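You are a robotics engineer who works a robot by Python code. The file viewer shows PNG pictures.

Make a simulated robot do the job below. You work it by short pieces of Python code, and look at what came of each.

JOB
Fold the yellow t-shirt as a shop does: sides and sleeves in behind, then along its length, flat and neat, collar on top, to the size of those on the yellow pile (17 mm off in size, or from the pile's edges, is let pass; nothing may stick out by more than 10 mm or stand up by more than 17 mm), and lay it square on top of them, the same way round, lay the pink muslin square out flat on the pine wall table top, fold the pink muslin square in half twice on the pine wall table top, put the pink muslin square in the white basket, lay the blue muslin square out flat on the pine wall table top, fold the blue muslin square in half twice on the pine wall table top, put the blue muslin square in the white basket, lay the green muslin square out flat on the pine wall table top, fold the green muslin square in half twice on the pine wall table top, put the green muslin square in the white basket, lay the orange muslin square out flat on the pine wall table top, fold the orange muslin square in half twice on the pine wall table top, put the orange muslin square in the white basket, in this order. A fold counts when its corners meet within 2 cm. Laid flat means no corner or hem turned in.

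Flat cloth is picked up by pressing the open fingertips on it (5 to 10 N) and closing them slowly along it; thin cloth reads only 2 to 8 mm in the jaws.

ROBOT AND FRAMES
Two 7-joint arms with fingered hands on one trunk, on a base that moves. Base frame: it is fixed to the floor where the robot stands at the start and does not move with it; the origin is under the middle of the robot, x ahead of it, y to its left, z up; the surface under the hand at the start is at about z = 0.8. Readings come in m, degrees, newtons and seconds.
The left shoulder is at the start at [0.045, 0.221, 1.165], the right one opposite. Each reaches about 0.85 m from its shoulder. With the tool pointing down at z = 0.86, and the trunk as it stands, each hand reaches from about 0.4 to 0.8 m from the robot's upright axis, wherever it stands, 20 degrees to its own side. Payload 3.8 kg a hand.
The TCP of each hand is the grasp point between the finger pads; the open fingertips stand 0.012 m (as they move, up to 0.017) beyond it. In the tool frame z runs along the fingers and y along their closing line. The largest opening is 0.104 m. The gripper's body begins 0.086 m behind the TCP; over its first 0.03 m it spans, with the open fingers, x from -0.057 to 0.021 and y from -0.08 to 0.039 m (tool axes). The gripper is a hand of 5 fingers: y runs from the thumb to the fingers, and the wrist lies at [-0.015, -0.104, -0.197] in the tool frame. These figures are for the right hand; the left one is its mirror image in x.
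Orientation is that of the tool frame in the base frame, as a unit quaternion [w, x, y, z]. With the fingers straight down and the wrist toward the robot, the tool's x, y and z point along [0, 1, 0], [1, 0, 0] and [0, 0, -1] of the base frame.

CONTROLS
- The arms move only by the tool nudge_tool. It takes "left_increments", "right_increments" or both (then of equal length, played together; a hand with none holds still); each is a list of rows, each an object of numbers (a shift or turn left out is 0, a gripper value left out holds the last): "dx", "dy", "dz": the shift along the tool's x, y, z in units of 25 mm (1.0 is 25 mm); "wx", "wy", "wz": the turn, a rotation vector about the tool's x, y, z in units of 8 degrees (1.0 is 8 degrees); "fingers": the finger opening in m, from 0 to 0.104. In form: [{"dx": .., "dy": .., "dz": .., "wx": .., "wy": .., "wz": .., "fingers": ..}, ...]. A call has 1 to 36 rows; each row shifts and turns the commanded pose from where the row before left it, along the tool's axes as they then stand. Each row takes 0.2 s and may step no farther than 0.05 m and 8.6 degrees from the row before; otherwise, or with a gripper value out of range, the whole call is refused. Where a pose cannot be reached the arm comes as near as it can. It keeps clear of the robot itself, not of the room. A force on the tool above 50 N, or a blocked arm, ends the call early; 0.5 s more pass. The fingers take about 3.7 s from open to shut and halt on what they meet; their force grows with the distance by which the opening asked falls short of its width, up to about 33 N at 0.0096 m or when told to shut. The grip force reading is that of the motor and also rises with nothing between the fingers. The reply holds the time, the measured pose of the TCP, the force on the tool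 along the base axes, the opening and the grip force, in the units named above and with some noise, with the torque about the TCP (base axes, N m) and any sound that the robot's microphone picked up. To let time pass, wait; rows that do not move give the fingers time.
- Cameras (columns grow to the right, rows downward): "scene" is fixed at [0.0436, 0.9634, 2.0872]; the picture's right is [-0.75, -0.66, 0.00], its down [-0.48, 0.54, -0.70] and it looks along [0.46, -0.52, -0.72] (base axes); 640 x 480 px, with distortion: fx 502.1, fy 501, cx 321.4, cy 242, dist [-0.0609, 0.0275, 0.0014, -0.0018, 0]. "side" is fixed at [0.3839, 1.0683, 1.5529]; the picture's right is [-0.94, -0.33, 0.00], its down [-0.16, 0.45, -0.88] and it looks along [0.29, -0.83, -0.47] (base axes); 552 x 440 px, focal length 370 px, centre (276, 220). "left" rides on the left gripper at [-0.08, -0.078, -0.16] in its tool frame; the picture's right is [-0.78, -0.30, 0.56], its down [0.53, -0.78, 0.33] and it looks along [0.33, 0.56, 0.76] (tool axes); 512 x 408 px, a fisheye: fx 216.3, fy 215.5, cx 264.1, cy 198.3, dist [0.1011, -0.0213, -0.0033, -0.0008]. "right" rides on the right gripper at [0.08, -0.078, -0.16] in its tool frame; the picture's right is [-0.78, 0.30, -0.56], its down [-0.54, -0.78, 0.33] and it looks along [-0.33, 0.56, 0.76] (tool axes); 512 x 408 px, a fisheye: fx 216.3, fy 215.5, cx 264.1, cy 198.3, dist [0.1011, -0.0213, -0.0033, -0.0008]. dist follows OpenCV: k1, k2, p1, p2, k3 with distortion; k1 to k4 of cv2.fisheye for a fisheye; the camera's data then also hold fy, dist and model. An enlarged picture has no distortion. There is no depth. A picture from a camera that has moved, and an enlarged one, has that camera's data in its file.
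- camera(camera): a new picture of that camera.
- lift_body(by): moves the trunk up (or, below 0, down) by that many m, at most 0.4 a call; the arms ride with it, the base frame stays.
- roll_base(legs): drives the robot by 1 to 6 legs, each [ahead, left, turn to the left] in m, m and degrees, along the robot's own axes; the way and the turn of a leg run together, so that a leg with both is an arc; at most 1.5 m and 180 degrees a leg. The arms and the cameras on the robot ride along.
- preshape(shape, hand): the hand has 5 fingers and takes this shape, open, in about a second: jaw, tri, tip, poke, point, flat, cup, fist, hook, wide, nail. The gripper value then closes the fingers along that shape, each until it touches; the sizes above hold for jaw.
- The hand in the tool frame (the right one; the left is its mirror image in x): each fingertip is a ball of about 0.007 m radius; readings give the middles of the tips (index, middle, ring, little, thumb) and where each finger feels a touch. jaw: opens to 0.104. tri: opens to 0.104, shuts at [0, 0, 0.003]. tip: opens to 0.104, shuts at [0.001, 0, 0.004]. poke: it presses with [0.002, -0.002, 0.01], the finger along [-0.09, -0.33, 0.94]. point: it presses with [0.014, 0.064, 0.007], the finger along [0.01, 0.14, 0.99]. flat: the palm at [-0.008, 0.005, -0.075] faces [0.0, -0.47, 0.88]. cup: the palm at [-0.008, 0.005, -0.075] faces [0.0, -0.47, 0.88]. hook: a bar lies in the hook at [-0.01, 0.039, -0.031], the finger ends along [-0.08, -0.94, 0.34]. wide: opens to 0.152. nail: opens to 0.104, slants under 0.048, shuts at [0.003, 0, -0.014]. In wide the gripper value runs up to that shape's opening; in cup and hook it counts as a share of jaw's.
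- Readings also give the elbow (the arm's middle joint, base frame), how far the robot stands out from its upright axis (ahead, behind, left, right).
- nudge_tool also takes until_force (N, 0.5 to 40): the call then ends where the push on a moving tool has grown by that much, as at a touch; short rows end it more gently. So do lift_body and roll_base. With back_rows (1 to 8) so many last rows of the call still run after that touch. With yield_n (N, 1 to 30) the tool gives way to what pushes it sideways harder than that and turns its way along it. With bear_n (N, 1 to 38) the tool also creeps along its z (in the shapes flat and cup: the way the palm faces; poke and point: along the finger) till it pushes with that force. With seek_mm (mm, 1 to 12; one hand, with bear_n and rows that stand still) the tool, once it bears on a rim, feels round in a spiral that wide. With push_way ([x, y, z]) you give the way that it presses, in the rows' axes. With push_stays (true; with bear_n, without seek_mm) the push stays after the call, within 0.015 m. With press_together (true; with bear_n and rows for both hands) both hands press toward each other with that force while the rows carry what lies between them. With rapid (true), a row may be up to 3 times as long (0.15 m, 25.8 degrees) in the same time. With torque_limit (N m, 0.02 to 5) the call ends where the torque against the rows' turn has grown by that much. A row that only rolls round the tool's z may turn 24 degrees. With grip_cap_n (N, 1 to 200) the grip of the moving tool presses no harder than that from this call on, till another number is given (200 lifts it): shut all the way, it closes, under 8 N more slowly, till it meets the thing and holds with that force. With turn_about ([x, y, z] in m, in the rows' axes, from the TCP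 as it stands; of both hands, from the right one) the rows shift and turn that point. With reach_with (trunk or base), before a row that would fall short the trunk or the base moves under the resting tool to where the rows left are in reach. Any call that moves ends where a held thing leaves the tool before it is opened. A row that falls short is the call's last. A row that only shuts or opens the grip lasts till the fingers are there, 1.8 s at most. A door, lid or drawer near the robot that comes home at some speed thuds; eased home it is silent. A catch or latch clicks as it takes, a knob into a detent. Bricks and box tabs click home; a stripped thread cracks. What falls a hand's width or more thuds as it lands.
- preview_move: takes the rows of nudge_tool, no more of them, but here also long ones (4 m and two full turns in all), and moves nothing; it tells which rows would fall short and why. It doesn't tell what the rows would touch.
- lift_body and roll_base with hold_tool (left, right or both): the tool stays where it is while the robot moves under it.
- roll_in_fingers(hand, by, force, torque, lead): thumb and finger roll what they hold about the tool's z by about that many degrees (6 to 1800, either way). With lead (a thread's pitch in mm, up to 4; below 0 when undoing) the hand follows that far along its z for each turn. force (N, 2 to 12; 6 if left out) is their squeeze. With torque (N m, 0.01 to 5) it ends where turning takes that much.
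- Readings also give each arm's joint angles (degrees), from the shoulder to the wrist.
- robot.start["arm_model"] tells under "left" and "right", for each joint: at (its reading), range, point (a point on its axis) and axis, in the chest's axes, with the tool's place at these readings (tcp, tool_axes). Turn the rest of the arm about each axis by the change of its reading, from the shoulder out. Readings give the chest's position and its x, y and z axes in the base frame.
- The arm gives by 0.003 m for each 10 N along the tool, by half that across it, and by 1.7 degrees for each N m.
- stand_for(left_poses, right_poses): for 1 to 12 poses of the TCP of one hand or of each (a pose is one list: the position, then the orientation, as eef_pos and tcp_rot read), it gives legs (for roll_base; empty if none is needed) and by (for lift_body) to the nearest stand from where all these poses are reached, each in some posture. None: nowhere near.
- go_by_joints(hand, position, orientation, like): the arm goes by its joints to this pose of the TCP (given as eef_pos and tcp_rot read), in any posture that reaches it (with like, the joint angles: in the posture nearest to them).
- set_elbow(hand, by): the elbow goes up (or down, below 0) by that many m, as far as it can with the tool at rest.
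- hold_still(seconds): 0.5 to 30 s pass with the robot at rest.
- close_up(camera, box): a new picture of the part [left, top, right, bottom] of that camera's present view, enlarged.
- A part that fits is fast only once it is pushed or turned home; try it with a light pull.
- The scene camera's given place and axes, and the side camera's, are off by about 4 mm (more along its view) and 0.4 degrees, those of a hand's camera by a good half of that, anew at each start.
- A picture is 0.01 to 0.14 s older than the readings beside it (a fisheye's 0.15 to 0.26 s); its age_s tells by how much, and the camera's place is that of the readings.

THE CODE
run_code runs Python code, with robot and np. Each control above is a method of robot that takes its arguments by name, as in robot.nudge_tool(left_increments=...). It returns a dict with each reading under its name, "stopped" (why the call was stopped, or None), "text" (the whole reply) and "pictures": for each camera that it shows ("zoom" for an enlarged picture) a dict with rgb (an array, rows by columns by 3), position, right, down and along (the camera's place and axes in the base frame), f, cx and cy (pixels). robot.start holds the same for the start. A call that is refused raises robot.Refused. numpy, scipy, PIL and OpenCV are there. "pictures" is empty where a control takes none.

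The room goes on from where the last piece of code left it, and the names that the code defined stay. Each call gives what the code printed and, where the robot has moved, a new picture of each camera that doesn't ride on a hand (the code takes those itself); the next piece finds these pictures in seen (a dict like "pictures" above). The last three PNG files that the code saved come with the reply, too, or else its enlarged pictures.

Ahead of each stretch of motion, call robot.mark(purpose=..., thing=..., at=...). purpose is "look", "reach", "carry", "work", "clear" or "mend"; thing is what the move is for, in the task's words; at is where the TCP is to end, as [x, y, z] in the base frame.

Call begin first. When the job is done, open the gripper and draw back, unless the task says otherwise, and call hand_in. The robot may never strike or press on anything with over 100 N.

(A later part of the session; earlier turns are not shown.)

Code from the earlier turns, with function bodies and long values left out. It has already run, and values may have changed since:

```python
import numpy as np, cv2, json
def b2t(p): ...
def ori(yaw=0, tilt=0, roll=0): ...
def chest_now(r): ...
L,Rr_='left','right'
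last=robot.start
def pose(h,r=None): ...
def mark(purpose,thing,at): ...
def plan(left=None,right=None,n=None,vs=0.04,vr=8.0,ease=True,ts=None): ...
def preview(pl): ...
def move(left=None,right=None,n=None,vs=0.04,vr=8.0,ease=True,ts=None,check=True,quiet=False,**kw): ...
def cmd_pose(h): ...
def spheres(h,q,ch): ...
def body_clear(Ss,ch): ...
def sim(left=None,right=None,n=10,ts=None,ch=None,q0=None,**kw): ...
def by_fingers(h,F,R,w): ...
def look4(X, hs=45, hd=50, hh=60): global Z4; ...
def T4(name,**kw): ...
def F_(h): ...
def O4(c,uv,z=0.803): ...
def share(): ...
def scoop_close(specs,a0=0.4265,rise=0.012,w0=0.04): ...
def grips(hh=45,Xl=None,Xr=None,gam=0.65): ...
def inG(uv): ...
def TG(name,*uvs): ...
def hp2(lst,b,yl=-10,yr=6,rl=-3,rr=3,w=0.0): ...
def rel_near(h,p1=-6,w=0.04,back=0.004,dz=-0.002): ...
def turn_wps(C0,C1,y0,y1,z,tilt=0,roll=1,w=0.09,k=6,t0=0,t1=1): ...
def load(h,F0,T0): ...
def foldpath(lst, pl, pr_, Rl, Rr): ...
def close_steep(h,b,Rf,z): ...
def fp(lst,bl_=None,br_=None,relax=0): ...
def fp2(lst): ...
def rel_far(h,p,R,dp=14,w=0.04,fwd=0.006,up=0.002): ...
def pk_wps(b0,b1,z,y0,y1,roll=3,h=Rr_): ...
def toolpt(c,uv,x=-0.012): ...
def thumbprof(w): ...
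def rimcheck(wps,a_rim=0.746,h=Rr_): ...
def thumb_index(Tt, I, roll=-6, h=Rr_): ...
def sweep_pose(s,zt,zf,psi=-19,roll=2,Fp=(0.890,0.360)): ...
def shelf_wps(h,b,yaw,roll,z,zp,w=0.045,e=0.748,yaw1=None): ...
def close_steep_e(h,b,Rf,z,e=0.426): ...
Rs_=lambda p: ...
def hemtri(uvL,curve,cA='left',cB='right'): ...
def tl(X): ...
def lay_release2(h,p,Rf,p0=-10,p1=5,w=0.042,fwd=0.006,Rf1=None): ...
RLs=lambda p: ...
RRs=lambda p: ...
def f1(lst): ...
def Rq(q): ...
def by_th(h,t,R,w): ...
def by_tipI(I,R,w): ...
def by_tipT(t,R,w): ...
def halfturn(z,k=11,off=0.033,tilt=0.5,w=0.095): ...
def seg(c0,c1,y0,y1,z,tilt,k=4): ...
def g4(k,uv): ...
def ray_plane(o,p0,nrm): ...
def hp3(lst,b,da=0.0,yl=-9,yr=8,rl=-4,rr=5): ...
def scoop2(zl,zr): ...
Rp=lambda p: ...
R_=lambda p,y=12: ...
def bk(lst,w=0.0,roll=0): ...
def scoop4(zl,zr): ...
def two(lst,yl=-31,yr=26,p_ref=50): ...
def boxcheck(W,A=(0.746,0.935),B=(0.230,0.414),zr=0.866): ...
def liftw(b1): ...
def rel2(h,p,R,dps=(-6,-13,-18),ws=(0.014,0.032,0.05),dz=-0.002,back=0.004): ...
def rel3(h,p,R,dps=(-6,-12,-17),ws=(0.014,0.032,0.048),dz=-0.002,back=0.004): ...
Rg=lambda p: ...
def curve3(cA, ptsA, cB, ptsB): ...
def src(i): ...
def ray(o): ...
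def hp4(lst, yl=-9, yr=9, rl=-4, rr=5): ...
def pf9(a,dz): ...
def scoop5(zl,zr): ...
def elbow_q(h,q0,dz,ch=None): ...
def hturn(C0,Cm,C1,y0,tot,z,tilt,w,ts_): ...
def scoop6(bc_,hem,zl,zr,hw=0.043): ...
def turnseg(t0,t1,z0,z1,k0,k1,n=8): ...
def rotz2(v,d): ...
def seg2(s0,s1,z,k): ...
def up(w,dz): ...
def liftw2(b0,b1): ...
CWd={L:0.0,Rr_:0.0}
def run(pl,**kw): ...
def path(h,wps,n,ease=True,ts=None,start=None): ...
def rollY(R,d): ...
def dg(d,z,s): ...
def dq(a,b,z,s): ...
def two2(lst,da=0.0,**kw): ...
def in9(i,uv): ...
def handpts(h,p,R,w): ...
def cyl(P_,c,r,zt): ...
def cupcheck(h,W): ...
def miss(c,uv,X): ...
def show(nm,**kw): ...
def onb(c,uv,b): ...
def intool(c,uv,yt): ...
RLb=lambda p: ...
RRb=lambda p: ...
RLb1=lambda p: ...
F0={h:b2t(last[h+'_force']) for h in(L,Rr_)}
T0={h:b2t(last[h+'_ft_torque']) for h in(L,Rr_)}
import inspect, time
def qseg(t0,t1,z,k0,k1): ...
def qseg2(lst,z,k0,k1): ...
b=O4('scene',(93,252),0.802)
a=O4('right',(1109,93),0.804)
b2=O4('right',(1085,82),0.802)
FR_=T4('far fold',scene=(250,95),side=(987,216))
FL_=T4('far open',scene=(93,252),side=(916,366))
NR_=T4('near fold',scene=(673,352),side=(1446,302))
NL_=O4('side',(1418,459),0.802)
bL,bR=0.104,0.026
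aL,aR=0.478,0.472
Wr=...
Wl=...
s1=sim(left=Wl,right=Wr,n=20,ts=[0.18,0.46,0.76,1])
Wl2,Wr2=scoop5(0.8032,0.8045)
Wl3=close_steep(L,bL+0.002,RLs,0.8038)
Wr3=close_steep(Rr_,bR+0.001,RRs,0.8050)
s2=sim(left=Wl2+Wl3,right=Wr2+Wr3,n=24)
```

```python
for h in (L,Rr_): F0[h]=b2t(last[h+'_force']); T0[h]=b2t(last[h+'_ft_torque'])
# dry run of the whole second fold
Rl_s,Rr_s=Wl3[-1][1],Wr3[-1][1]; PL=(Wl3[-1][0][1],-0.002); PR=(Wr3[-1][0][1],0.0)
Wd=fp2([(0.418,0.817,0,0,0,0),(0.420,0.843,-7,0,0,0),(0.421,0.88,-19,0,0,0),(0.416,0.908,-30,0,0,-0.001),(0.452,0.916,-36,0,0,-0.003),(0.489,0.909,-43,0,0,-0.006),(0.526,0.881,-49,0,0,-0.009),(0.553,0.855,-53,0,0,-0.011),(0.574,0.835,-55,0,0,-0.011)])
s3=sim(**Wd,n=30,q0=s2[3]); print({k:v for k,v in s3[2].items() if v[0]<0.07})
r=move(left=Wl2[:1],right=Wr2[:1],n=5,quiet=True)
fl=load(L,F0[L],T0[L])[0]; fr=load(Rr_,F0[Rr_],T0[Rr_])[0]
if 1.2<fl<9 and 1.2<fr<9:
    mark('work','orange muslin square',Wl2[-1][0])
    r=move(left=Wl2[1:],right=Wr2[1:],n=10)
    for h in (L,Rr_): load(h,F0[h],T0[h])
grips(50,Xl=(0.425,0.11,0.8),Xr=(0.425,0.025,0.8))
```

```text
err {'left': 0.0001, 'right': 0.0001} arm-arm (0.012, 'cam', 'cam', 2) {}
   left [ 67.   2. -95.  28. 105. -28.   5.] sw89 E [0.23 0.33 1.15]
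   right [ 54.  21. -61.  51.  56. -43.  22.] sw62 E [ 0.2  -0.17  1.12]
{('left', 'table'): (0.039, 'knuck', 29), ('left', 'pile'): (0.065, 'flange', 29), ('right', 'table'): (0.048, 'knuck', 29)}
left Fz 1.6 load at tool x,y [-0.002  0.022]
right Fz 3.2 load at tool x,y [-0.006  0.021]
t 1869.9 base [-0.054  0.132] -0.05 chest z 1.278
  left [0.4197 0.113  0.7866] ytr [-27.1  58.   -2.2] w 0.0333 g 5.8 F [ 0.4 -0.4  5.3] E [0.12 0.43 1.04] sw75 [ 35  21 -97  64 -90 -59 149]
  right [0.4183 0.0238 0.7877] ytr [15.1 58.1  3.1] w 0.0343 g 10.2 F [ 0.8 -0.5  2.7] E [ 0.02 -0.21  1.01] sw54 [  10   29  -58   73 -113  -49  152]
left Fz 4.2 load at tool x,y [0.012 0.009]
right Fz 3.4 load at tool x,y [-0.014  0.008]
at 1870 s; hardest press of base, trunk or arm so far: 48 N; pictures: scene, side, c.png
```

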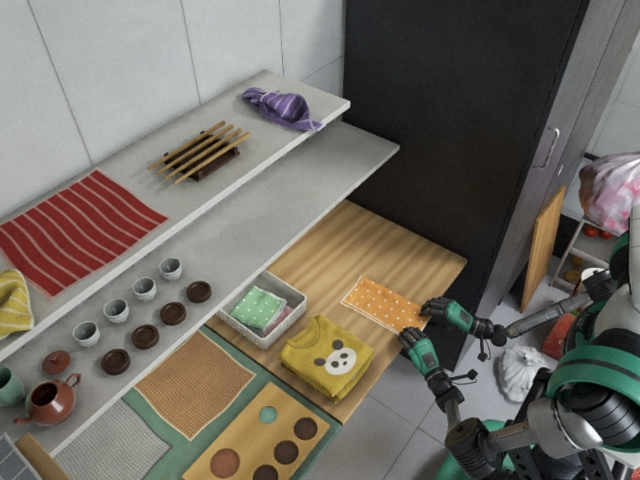

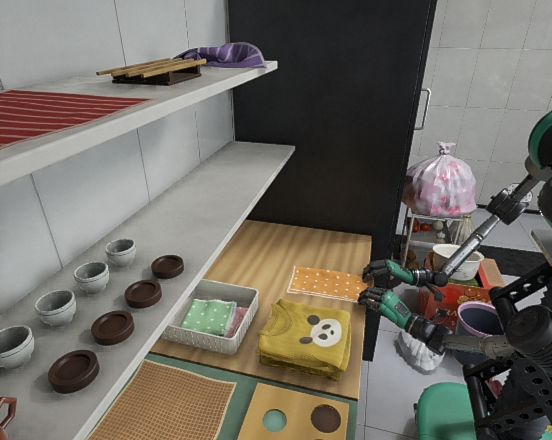

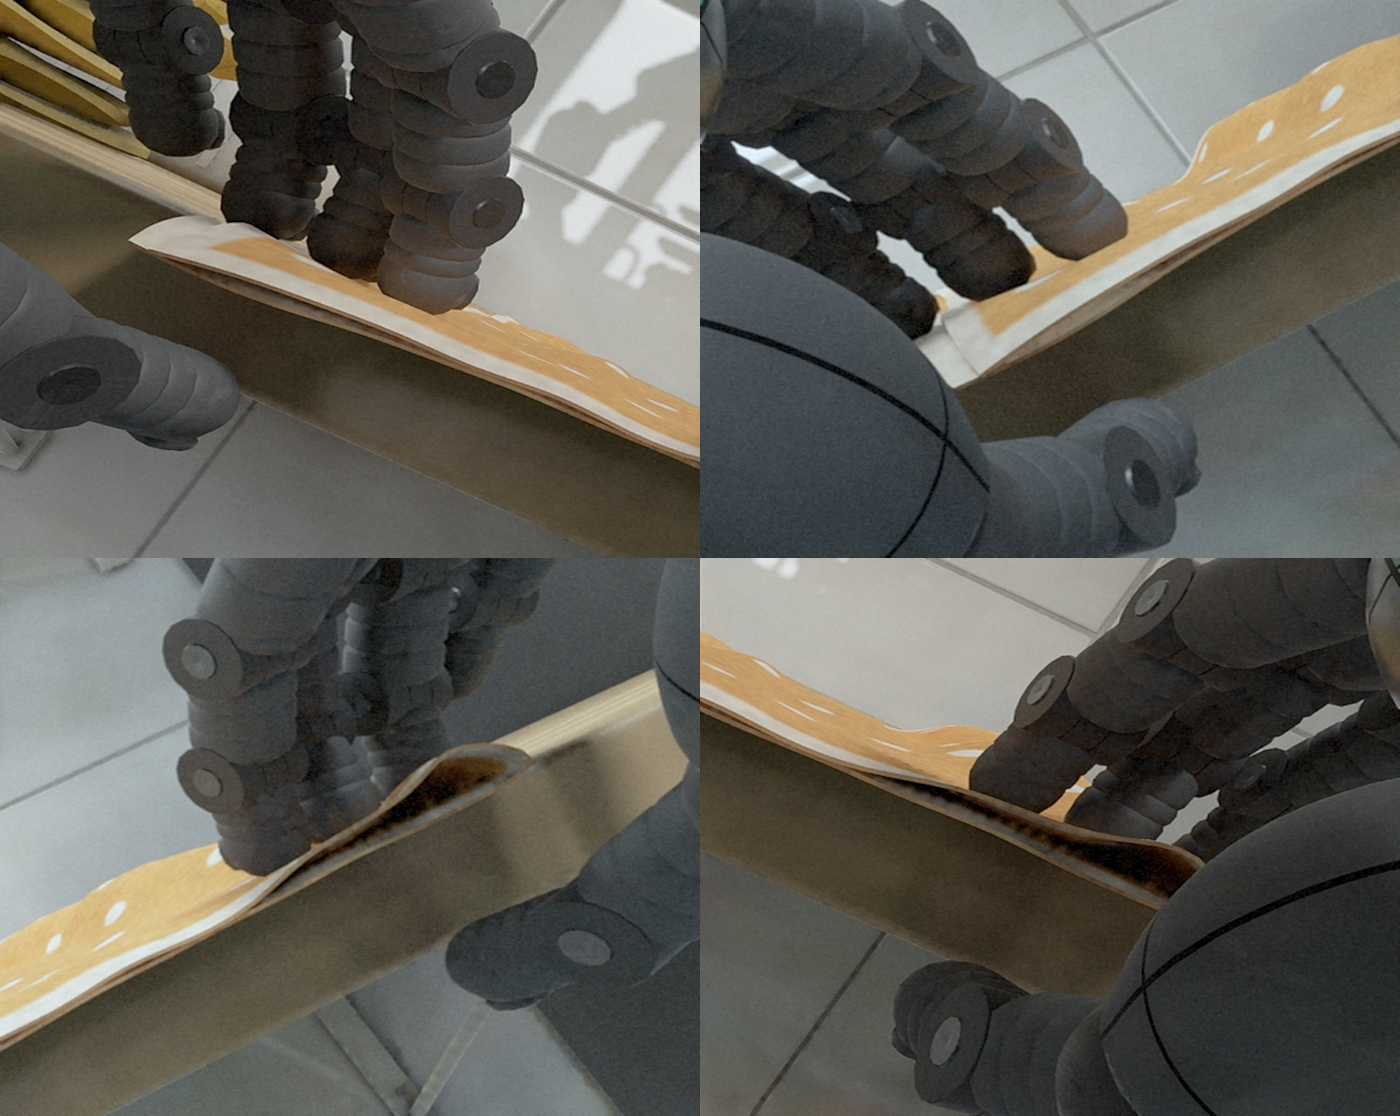

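```python
s2=sim(left=Wl3,right=Wr3,n=10); print({k:v for k,v in s2[2].items() if v[0]<0.07})
if s2[1][0]>0.004 and max(s2[0].values())<0.001:
    mark('reach','orange muslin square',Wl3[-1][0])
    r=move(left=Wl3+[Wl3[-1]],right=Wr3+[Wr3[-1]],n=12,ease=False)
    time.sleep(0.8)
    grips(45)
    look4((0.53,0.065,0.81),62,66,130)
```

```text
err {'left': 0.0002, 'right': 0.0001} arm-arm (0.012, 'cam', 'cam', 9) {}
   left [ 37.  29. -93.  81. -77. -49. 134.] sw72 E [0.12 0.46 1.05]
   right [  4.  34. -50.  89. -99. -35. 134.] sw49 E [-0.01 -0.24  1.02]
{('left', 'table'): (0.013, 'knuck', 0), ('right', 'table'): (0.021, 'knuck', 0)}
t 1873.3 base [-0.054  0.132] -0.05 chest z 1.278
  left [0.4182 0.1089 0.8163] ytr [-26.7  49.8  -2. ] w 0.0049 g 6.9 F [-0.7  0.3  1.1] E [0.12 0.47 1.05] sw71 [ 36  29 -93  82 -76 -49 132]
  right [0.4179 0.0252 0.814 ] ytr [14.6 49.7  3.1] w 0.0077 g 7.8 F [ 0.6 -0.3 -0.5] E [-0.01 -0.24  1.02] sw49 [  4  34 -50  89 -98 -35 134]
at 1874 s; hardest press of base, trunk or arm so far: 48 N; pictures: scene, side, c.png, a.png, b.png
```

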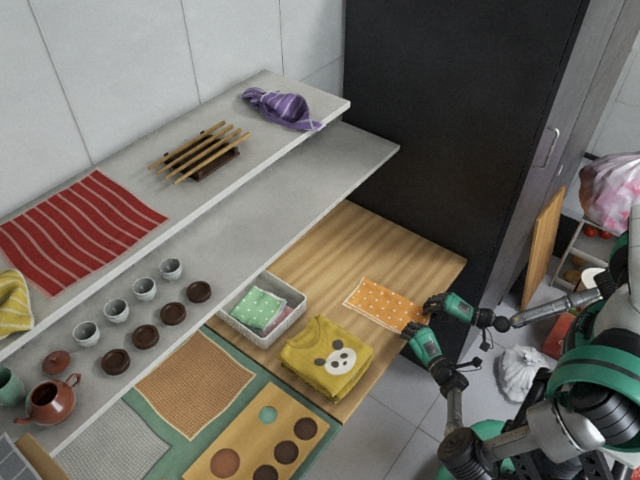

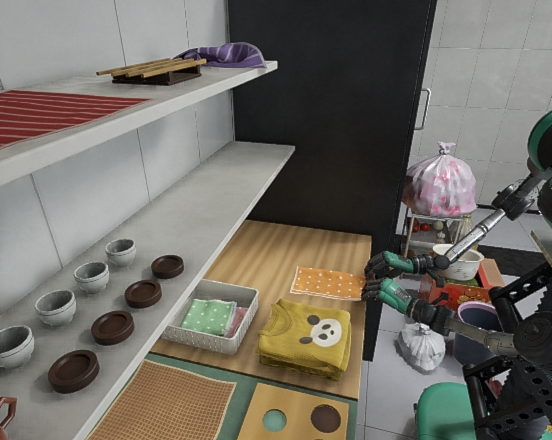

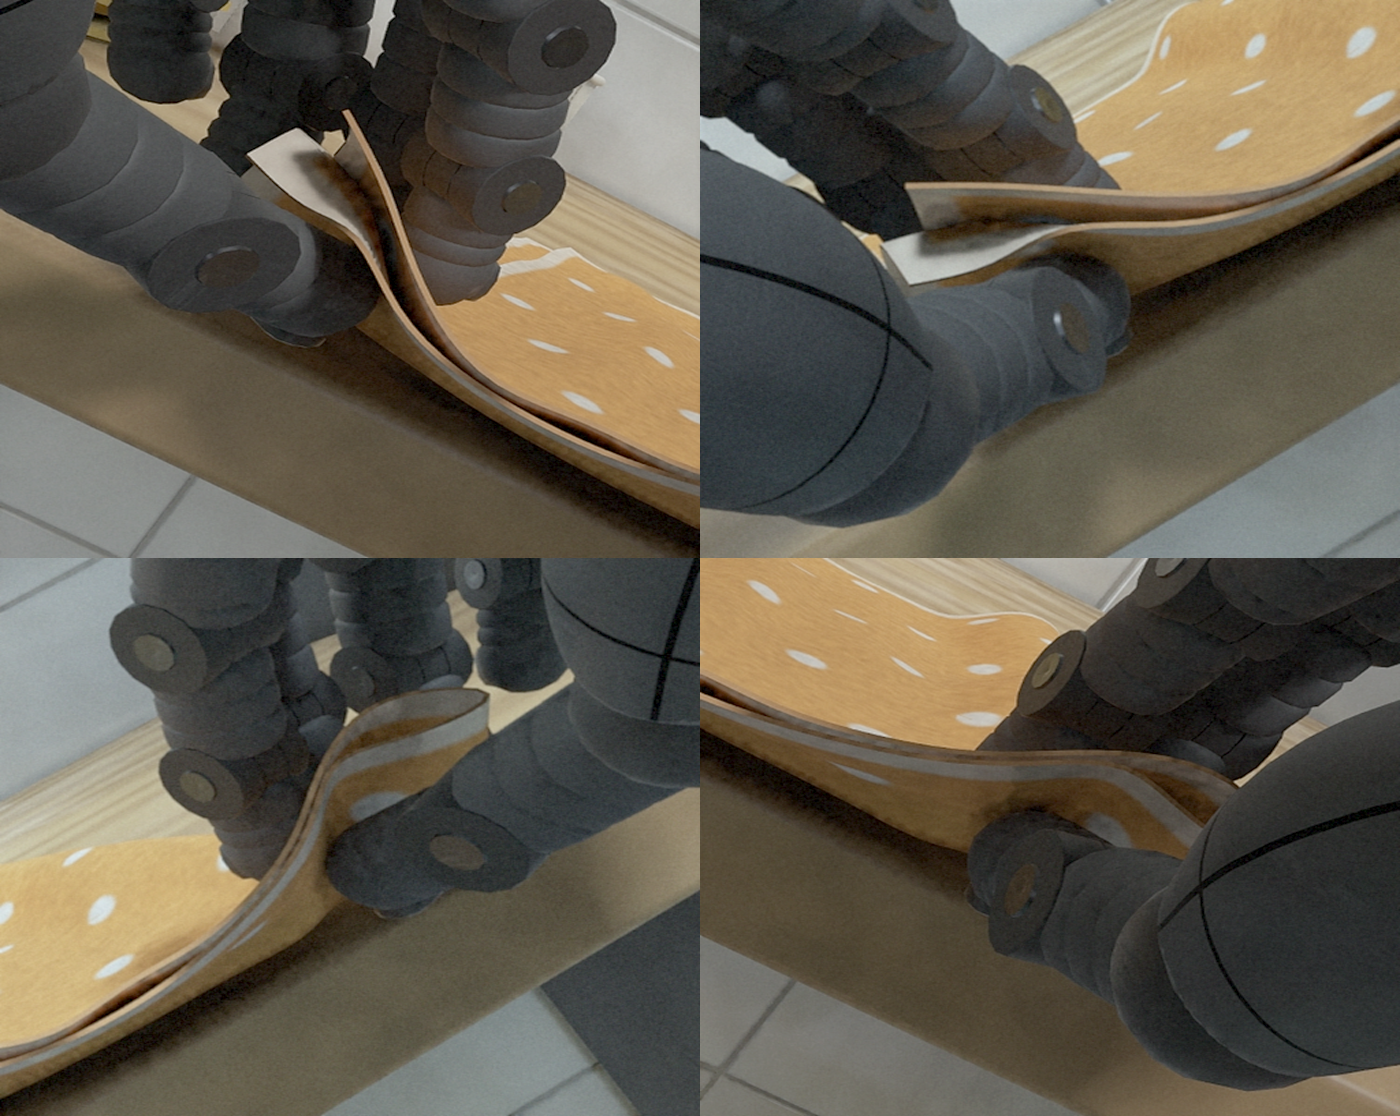

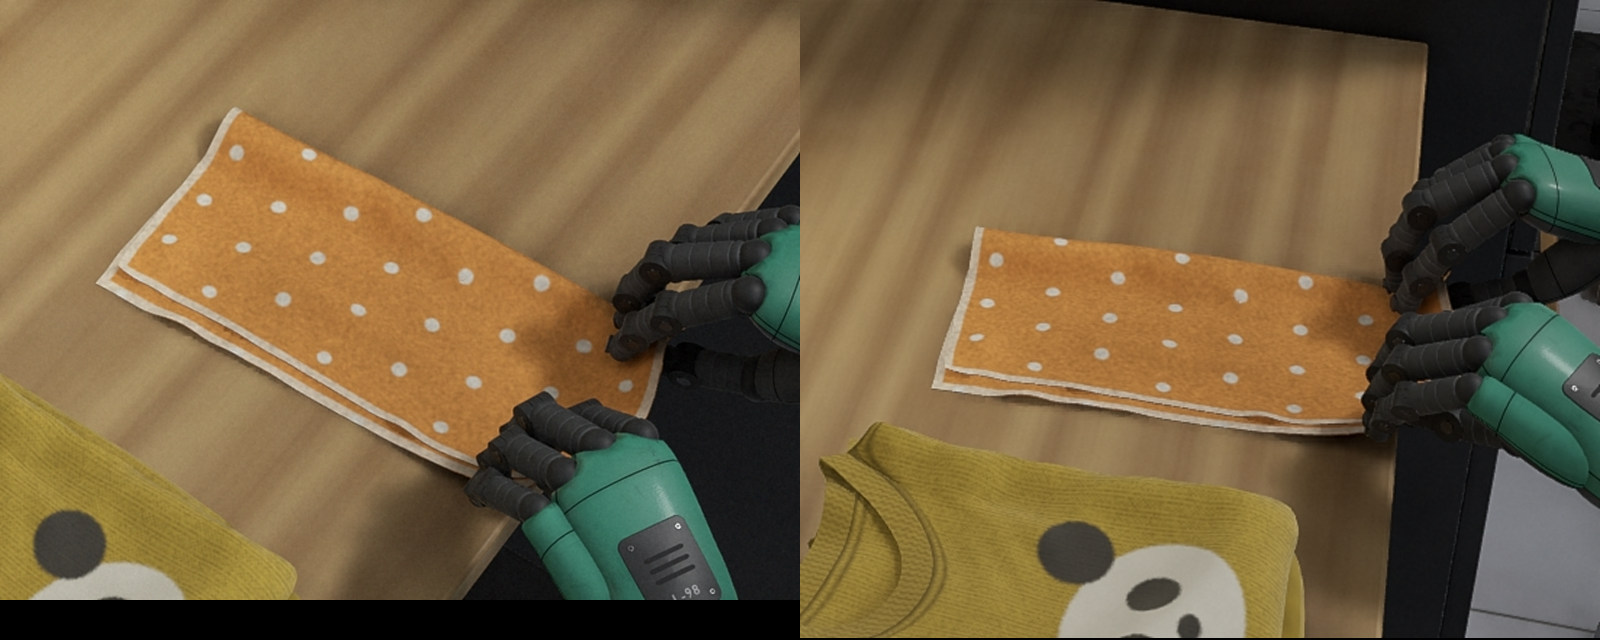

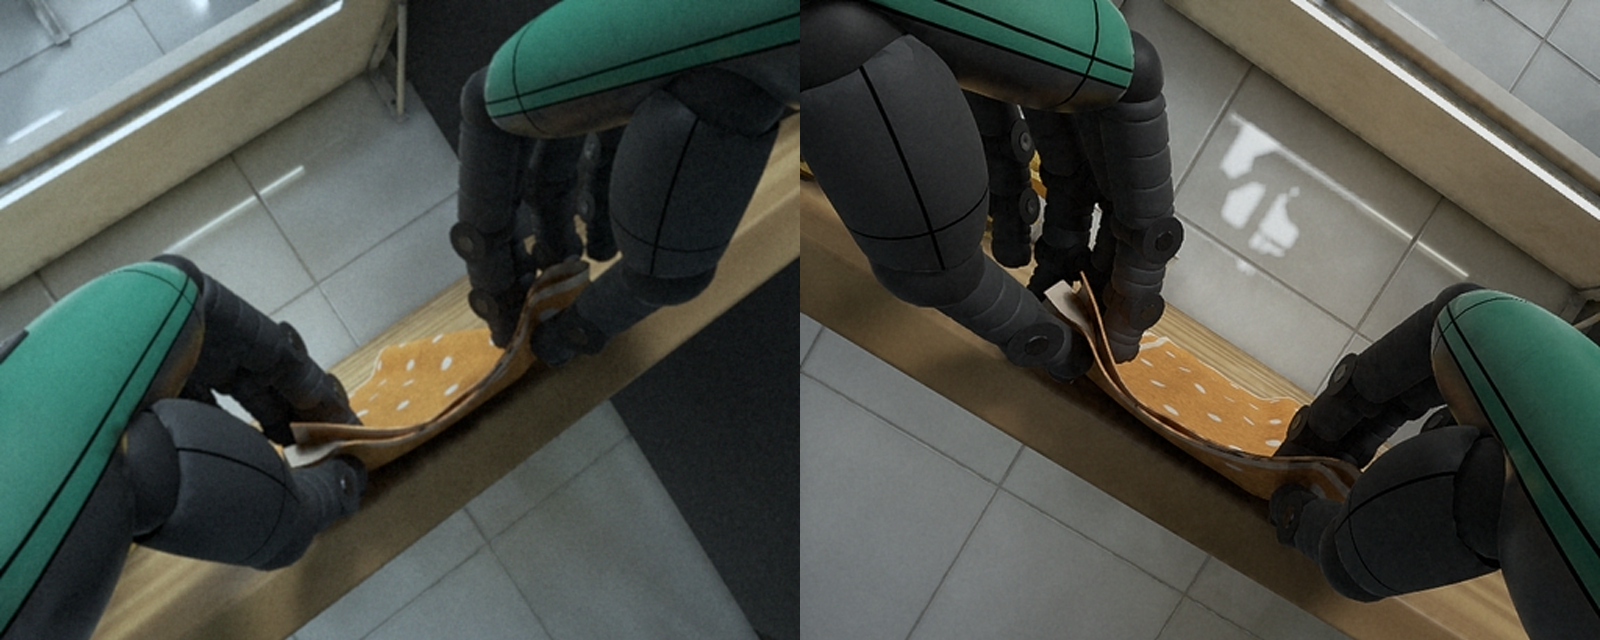

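```python
a=O4('scene',(118,264),0.804); b=O4('scene',(97,284),0.802); print('gap',np.linalg.norm((a-b)[:2]))
a=O4('side',(944,368),0.804); b=O4('side',(932,387),0.802); print('gap',np.linalg.norm((a-b)[:2]))
FR_=T4('far fold',scene=(235,108),side=(977,227)); FL_=T4('far open',scene=(97,284),side=(932,387))
O4('scene',(470,474),0.804); O4('side',(1360,435),0.804); O4('scene',(600,293),0.81)
(pl_,Rl_s),(pr_,Rr_s)=cmd_pose(L),cmd_pose(Rr_); PL=(pl_[1],-0.002); PR=(pr_[1],0.000); print(PL,PR,CWd)
W=fp2([(0.418,0.818,0,0,0,0),(0.420,0.843,-7,0,0,0),(0.420,0.880,-19,0,0,0),(0.416,0.908,-30,0,0,-0.001)])
e=sim(**W,n=12); print({k:v for k,v in e[2].items() if v[0]<0.06})
if e[1][0]>0.004 and max(e[0].values())<0.001:
    mark('work','orange muslin square',(0.416,0.066,0.908))
    r=move(**W,n=16,ease=False,ts=[3/16,7/16,11.5/16,1])
    time.sleep(0.5)
    look4((0.52,0.065,0.83),55,60,130)
```

```text
scene (118, 264) [0.6569 0.1292 0.804 ]
scene (97, 284) [0.6588 0.1445 0.802 ]
gap 0.015374272738177657
side (944, 368) [0.6566 0.1297 0.804 ]
side (932, 387) [0.6596 0.1439 0.802 ]
gap 0.014464958874018257
far fold [0.6637 0.0159 0.8138] [array([ 0., -0.]), array([0.2, 0.1])]
far open [0.6592 0.1442 0.802 ] [array([-0.2, -0.4]), array([0.5, 0.4])]
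scene (470, 474) [0.4522 0.1289 0.804 ]
side (1360, 435) [0.444  0.1268 0.804 ]
scene (600, 293) [0.4548 0.0024 0.81  ]
(np.float64(0.10889639292550005), -0.002) (np.float64(0.02517425116371896), 0.0) {'left': 0.0, 'right': 0.0}
err {'left': 0, 'right': 0.0001} arm-arm (0.01, 'cam', 'cam', 11) {}
   left [ 56.  40. -92. 108.  -5. -42.  94.] sw78 E [0.16 0.51 1.13]
   right [ 23.  50. -54. 117.  -0. -45.  69.] sw62 E [ 0.05 -0.3   1.09]
{('left', 'table'): (0.047, 'knuck', 0), ('right', 'table'): (0.051, 'knuck', 0)}
t 1877.5 base [-0.054  0.132] -0.05 chest z 1.279
  left [0.4164 0.1082 0.9056] ytr [-22.5  22.3 -14.7] w 0.0053 g 6.3 F [0.  0.2 0.7] E [0.16 0.51 1.13] sw78 [ 56  40 -91 108  -5 -42  94]
  right [0.4158 0.0235 0.9077] ytr [11.5 20.2 10. ] w 0.0028 g 14.1 F [ 0.3  0.2 -0.6] E [ 0.05 -0.3   1.09] sw63 [ 23  50 -54 117   0 -45  70]
at 1878 s; hardest press of base, trunk or arm so far: 48 N; pictures: scene, side, a.png, b.png
```

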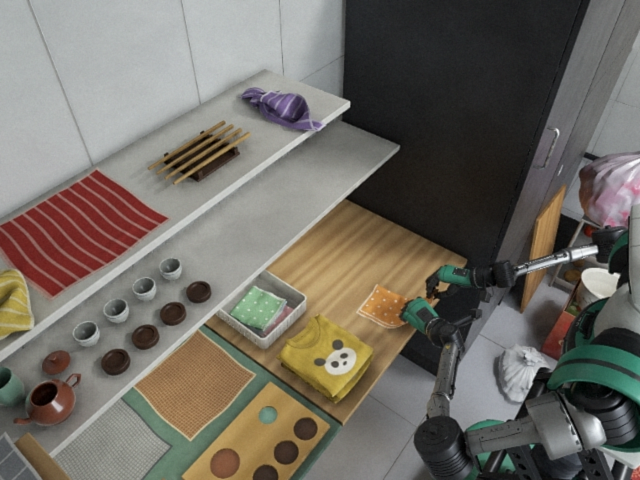

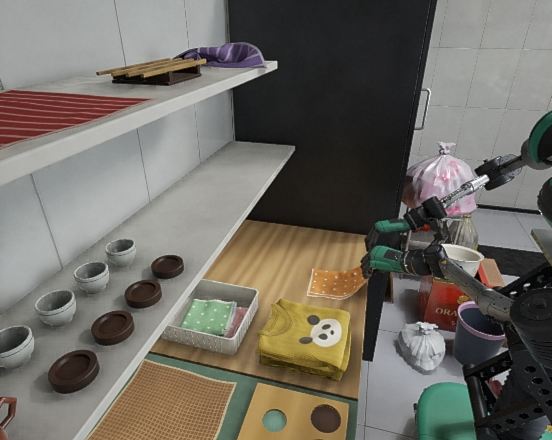

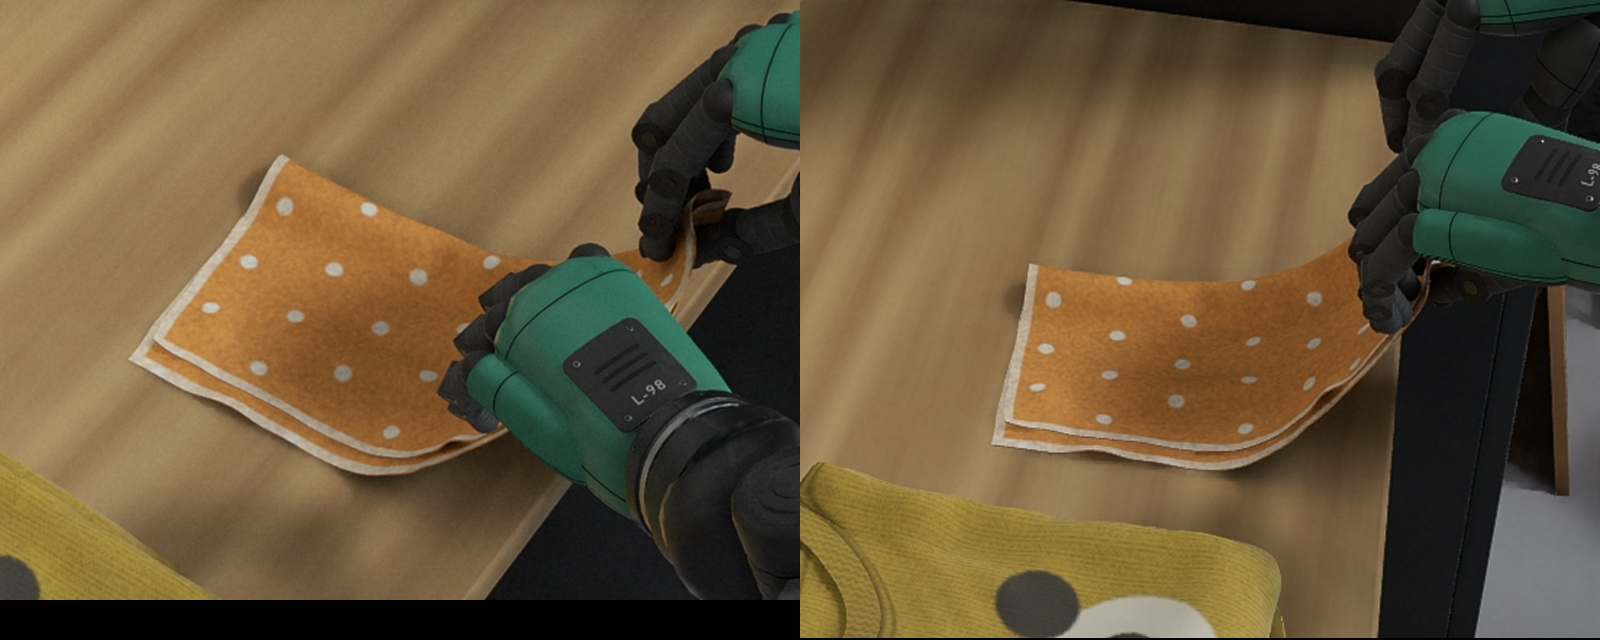

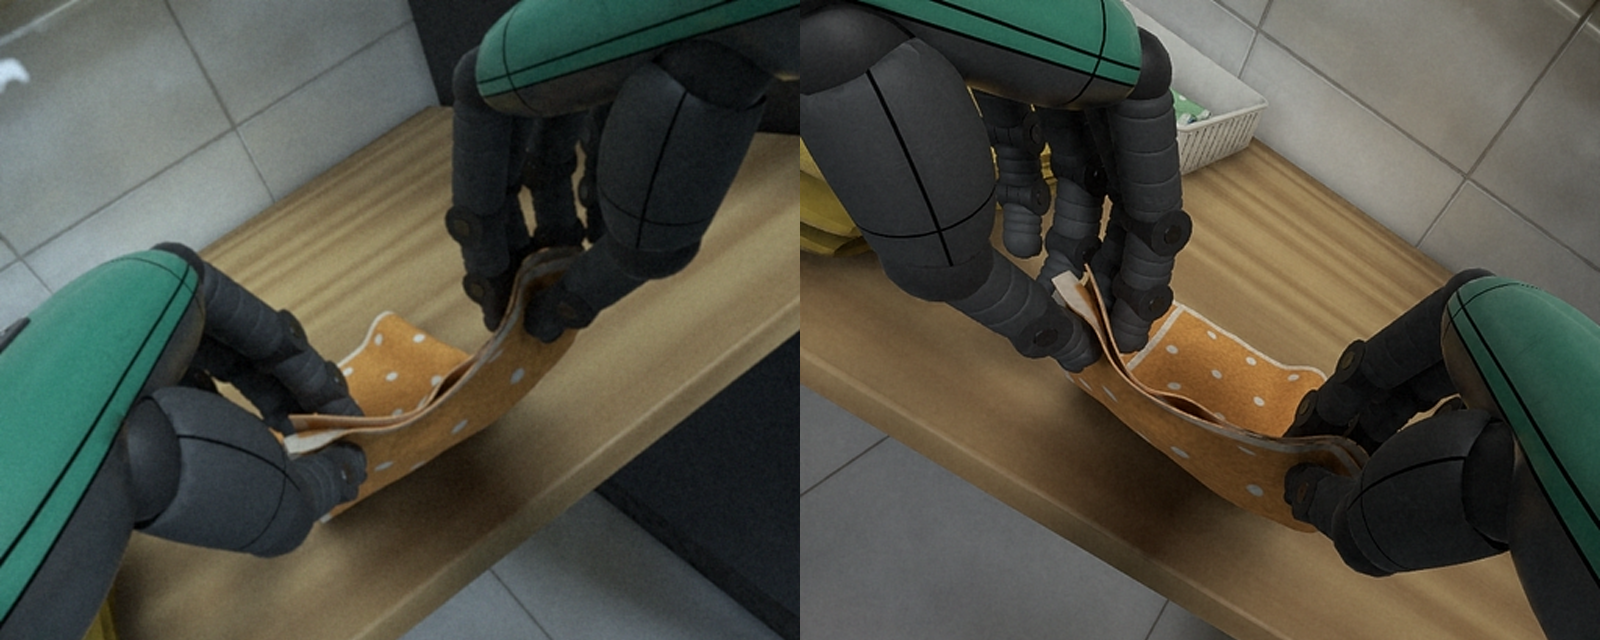

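```python
a=O4('scene',(152,339),0.804); b=O4('scene',(129,360),0.802); print('gap',np.linalg.norm((a-b)[:2]))
a2=O4('side',(1004,423),0.804); b2=O4('side',(992,444),0.802); print('gap',np.linalg.norm((a2-b2)[:2]))
FR_=T4('far fold',scene=(281,155),side=(1029,264)); FL_=T4('far open',scene=(129,360),side=(992,444))
for nm,s_,d_ in (('l1',(259,368),(1103,419)),('l2',(391,432),(1245,428)),('m1',(248,261),(1046,349)),('m2',(333,269),(1117,336)),('m3',(381,328),(1182,364)),('r1',(285,206),(1053,299)),('r2',(418,276),(1188,321)),('m0',(210,308),(1037,387)),('m4',(296,316),(1109,375)),('m5',(343,373),(1176,401))): T4(nm,scene=s_,side=d_)
O4('scene',(340,468),0.802); O4('scene',(250,417),0.802)
p,R=pose(L); X=T4('left tip top',left=(291,415),right=(1087,264)); print(R.T@(X-p)); X=T4('left tip bot',left=(289,452),right=(1052,279)); print(R.T@(X-p))
grips(50)
```

```text
scene (152, 339) [0.6032 0.1302 0.804 ]
scene (129, 360) [0.6055 0.1443 0.802 ]
gap 0.014322399331380324
side (1004, 423) [0.6028 0.1307 0.804 ]
side (992, 444) [0.6057 0.1446 0.802 ]
gap 0.014240365450417979
far fold [0.6118 0.0151 0.813 ] [array([ 0., -0.]), array([0.2, 0.1])]
far open [0.6058 0.1438 0.8012] [array([0.1, 0.1]), array([0.2, 0.1])]
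l1 [0.5584 0.1131 0.8017] [array([-0. , -0.1]), array([0.3, 0.2])]
l2 [0.4928 0.112  0.8095] [array([ 0. , -0.1]), array([0.2, 0.1])]
m1 [0.5938 0.0678 0.8024] [array([0.4, 0.6]), array([-0.2, -0.3])]
m2 [0.5616 0.0482 0.8021] [array([0.3, 0.4]), array([-0.1, -0.2])]
m3 [0.5275 0.0631 0.8027] [array([ 0. , -0.1]), array([0.3, 0.2])]
r1 [0.5957 0.036  0.8091] [array([ 0. , -0.1]), array([0.3, 0.1])]
r2 [0.5288 0.0301 0.8045] [array([0.2, 0.3]), array([ 0. , -0.1])]
m0 [0.5923 0.101  0.8046] [array([0.1, 0.1]), array([0.2, 0. ])]
m4 [0.5606 0.0801 0.8023] [array([0.1, 0.1]), array([0.1, 0. ])]
m5 [0.5266 0.096  0.8059] [array([0.1, 0.1]), array([0.1, 0. ])]
scene (340, 468) [0.5023 0.136  0.802 ]
scene (250, 417) [0.5471 0.1374 0.802 ]
left tip top [0.4015 0.1152 0.9434] [array([-0.8, -1.1]), array([-0.7,  1.1])]
[-0.0089 -0.0013 -0.0402]
left tip bot [0.3978 0.1217 0.9352] [array([-0.4, -0.5]), array([-0.4,  0.5])]
[-0.0023 -0.0093 -0.0362]
at 1878 s; hardest press of base, trunk or arm so far: 48 N; pictures: c.png
```

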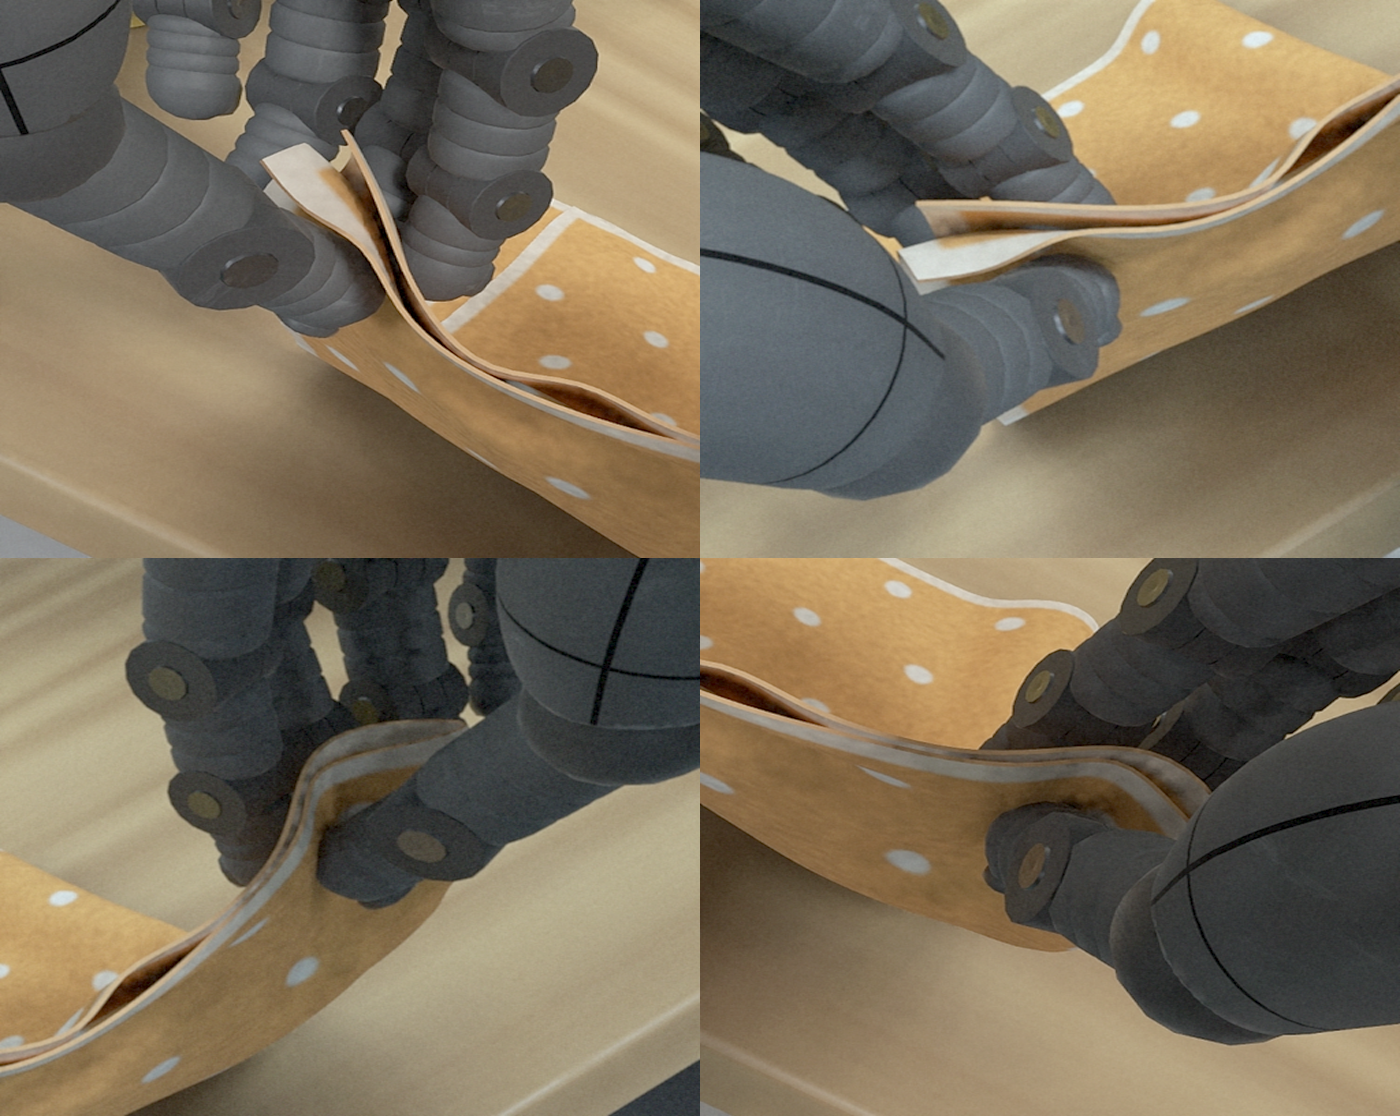

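```python
lst=[(0.450,0.916,-36,0,0,0.001),((0.485,0.487),0.909,-43,0,0,0.004),((0.521,0.525),0.881,-49,0,0,0.007),((0.547,0.552),0.855,-53,0,0,0.009),((0.559,0.564),0.842,-55,0,0,0.009)]
W=fp2(lst); e=sim(**W,n=16); print({k:v for k,v in e[2].items() if v[0]<0.08})
Wf=fp2([((0.568,0.574),0.835,-55,0,0,0.009)]); s6=sim(**Wf,n=4,q0=e[3])
if min(e[1][0],s6[1][0])>0.004 and e[2][(Rr_,'fridge')][0]>0.03 and s6[0][L]<0.001:
    mark('work','orange muslin square',(0.57,0.076,0.836))
    r=move(**W,n=18)
    time.sleep(0.5)
    look4((0.545,0.075,0.82),42,45,120)
```

```text
err {'left': 0.0001, 'right': 0} arm-arm (0.01, 'cam', 'cam', 7) {}
   left [  71.   12. -102.   45.   99.  -24.   19.] sw96 E [0.24 0.38 1.17]
   right [ 53.  21. -62.  56.  52. -45.  28.] sw61 E [ 0.19 -0.17  1.11]
{('left', 'table'): (0.046, 'knuck', 15), ('left', 'pile'): (0.058, 'palm', 15), ('right', 'table'): (0.055, 'knuck', 15)}
err {'left': 0, 'right': 0.0001} arm-arm (0.01, 'cam', 'cam', 0) {}
   left [ 68.   8. -98.  37. 102. -26.  11.] sw92 E [0.23 0.36 1.16]
   right [ 54.  18. -61.  50.  54. -44.  25.] sw60 E [ 0.2  -0.16  1.12]
t 1881.8 base [-0.054  0.132] -0.05 chest z 1.278
  left [0.5587 0.1173 0.8403] ytr [-14.7  -2.7 -22.8] w 0.0053 g 6.0 F [0.7 0.3 1. ] E [0.24 0.38 1.17] sw97 [  71   12 -102   45   99  -24   19]
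  right [0.5646 0.035  0.8426] ytr [ 6.2 -4.6 13.8] w 0.0028 g 14.2 F [ 0.5 -0.  -0.2] E [ 0.19 -0.17  1.11] sw61 [ 53  21 -61  57  51 -45  28]
at 1889 s; hardest press of base, trunk or arm so far: 48 N; pictures: scene, side, a.png, b.png
```

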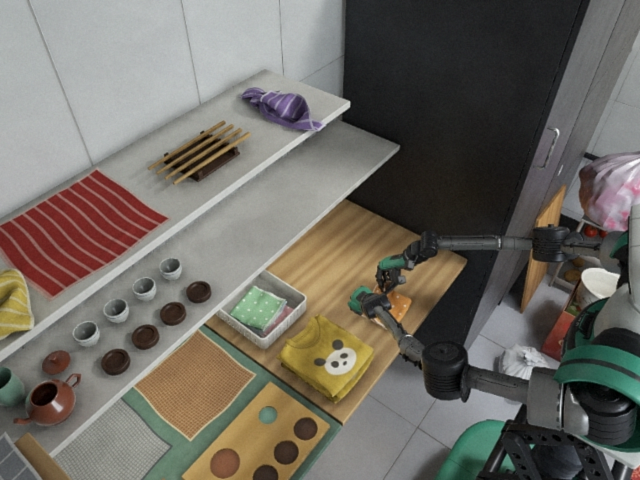

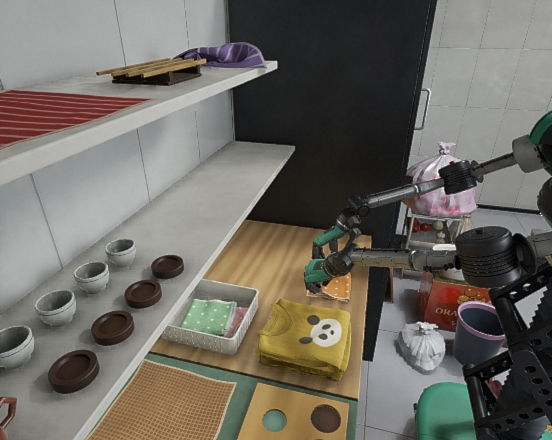

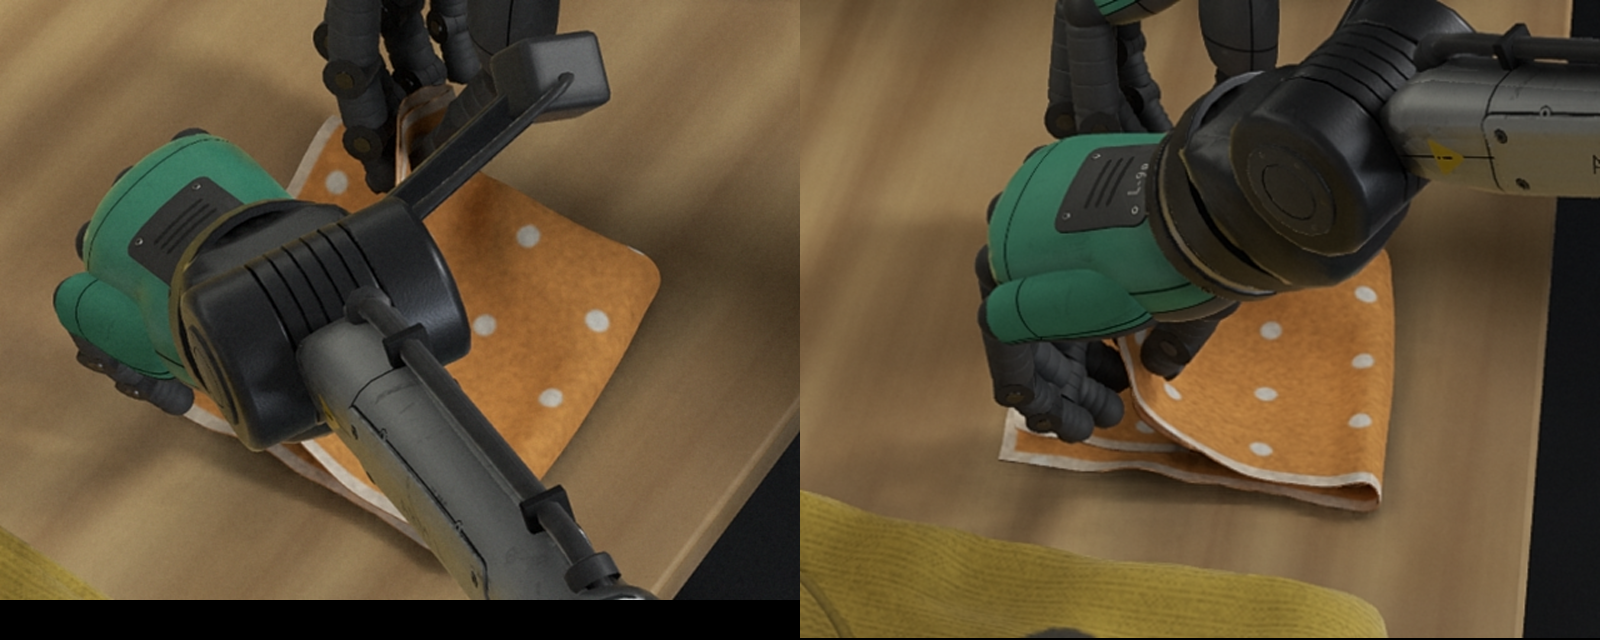

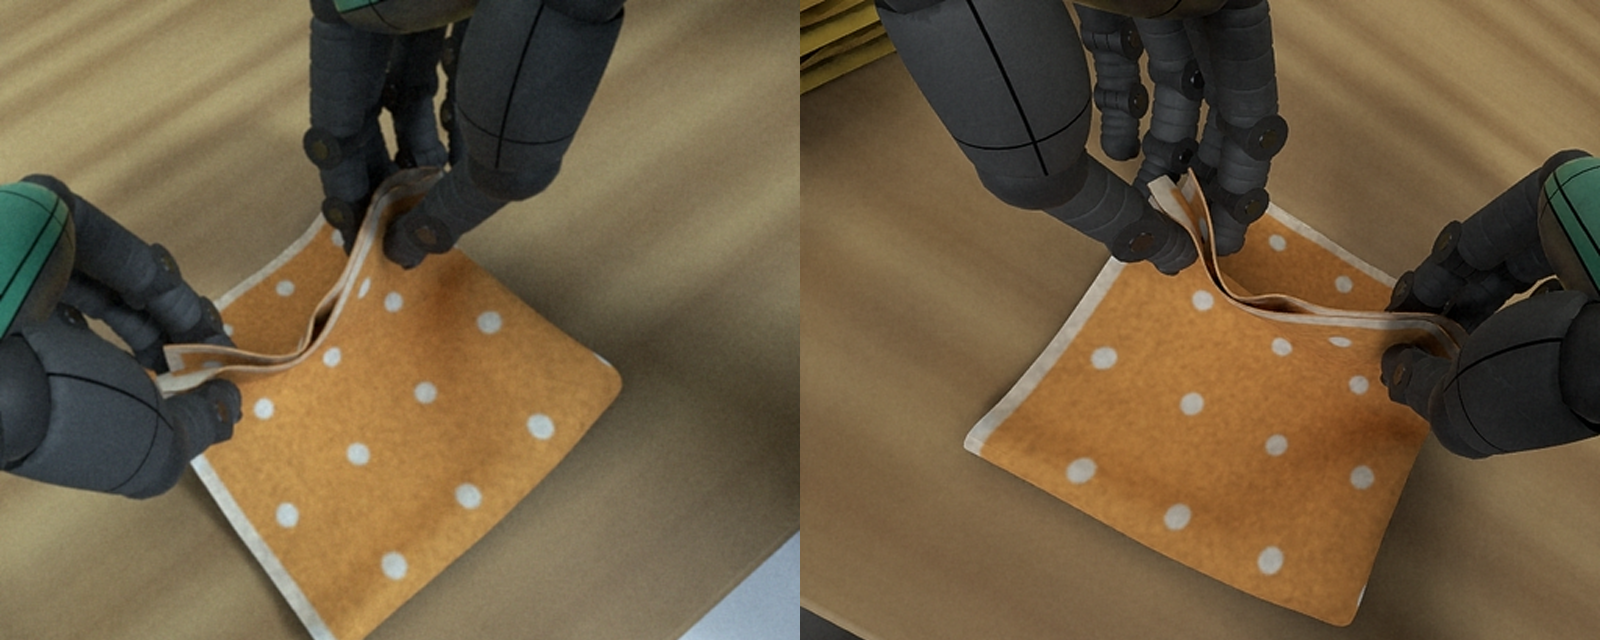

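```python
FL_=T4('far open',side=(999,460),right=(1268,203)) if False else O4('side',(999,460),0.802)
for nm,kw in (('k3a',dict(side=(1359,421),left=(394,566),right=(1081,470))),('k3b',dict(side=(1363,361),left=(468,496),right=(1177,517),scene=(551,397))),('k3c',dict(side=(1365,294),left=(540,426),right=(1270,560),scene=(597,321))),
 ('k2a',dict(side=(1262,449),left=(287,514),right=(1103,357))),('k2b',dict(side=(1266,394),left=(358,454),right=(1191,403))),('k2c',dict(side=(1271,330),left=(425,392),right=(1276,445),scene=(484,325))),('k2d',dict(left=(489,322),right=(1361,477),scene=(528,236))),
 ('k1a',dict(left=(264,408),right=(1202,300))),('k1b',dict(left=(332,357),right=(1282,346))),('k1c',dict(left=(394,301),right=(1358,384))),('bot dot',dict(left=(285,288),right=(1343,284)))): T4(nm,**kw)
T4('fold R',scene=(660,278),left=(622,385),right=(1352,624)); T4('fold L',side=(1380,495),right=(965,443)); T4('edge L',side=(1290,479),right=(1040,362))
```

```text
side (999, 460) [0.6067 0.1455 0.802 ]
k3a [0.486  0.1043 0.8125] [array([ 2.6, -0.2]), array([-2., -0.]), array([ 2. , -0.5])]
k3b [0.4882 0.0712 0.8133] [array([ 1.7, -0.3]), array([-2.1, -0.1]), array([ 1.5, -1.1]), array([1.9, 0.5])]
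k3c [0.4909 0.0388 0.8187] [array([ 1.9, -0. ]), array([-2.3, -0.1]), array([ 1.1, -1.1]), array([ 1.7, -0.1])]
k2a [0.5178 0.123  0.8083] [array([ 1.3, -0.4]), array([-1.9,  1.3]), array([2.3, 0.4])]
k2b [0.52   0.0895 0.8058] [array([ 1.9, -0.1]), array([-2. ,  0.4]), array([1.7, 0.3])]
k2c [0.5226 0.0559 0.8085] [array([1.4, 0.2]), array([-2.3,  0.1]), array([ 1.4, -0.6]), array([2.4, 0.3])]
k2d [0.5254 0.0261 0.8243] [array([-2. ,  0.1]), array([ 0.4, -0.3]), array([2.9, 0.1])]
k1a [0.5486 0.1069 0.8226] [array([-0.1, -0.1]), array([-0.1,  0.2])]
k1b [0.5511 0.0743 0.8166] [array([-0.5, -0.6]), array([-0.4,  0.8])]
k1c [0.553  0.0427 0.8205] [array([-0.5, -0.5]), array([-0.3,  0.7])]
bot dot [0.5889 0.0681 0.8102] [array([-0.4, -0.5]), array([-0.3,  0.6])]
fold R [0.4856 0.0033 0.8097] [array([ 2.8, -0.5]), array([-2.7, -1.1]), array([-1. ,  0.6])]
fold L [0.4763 0.1384 0.8093] [array([0.6, 0. ]), array([ 0.3, -0.4])]
edge L [0.5065 0.1384 0.8096] [array([1.3, 0.3]), array([ 0.8, -0.9])]
at 1889 s; hardest press of base, trunk or arm so far: 48 N; pictures: none, as the robot has not moved
```

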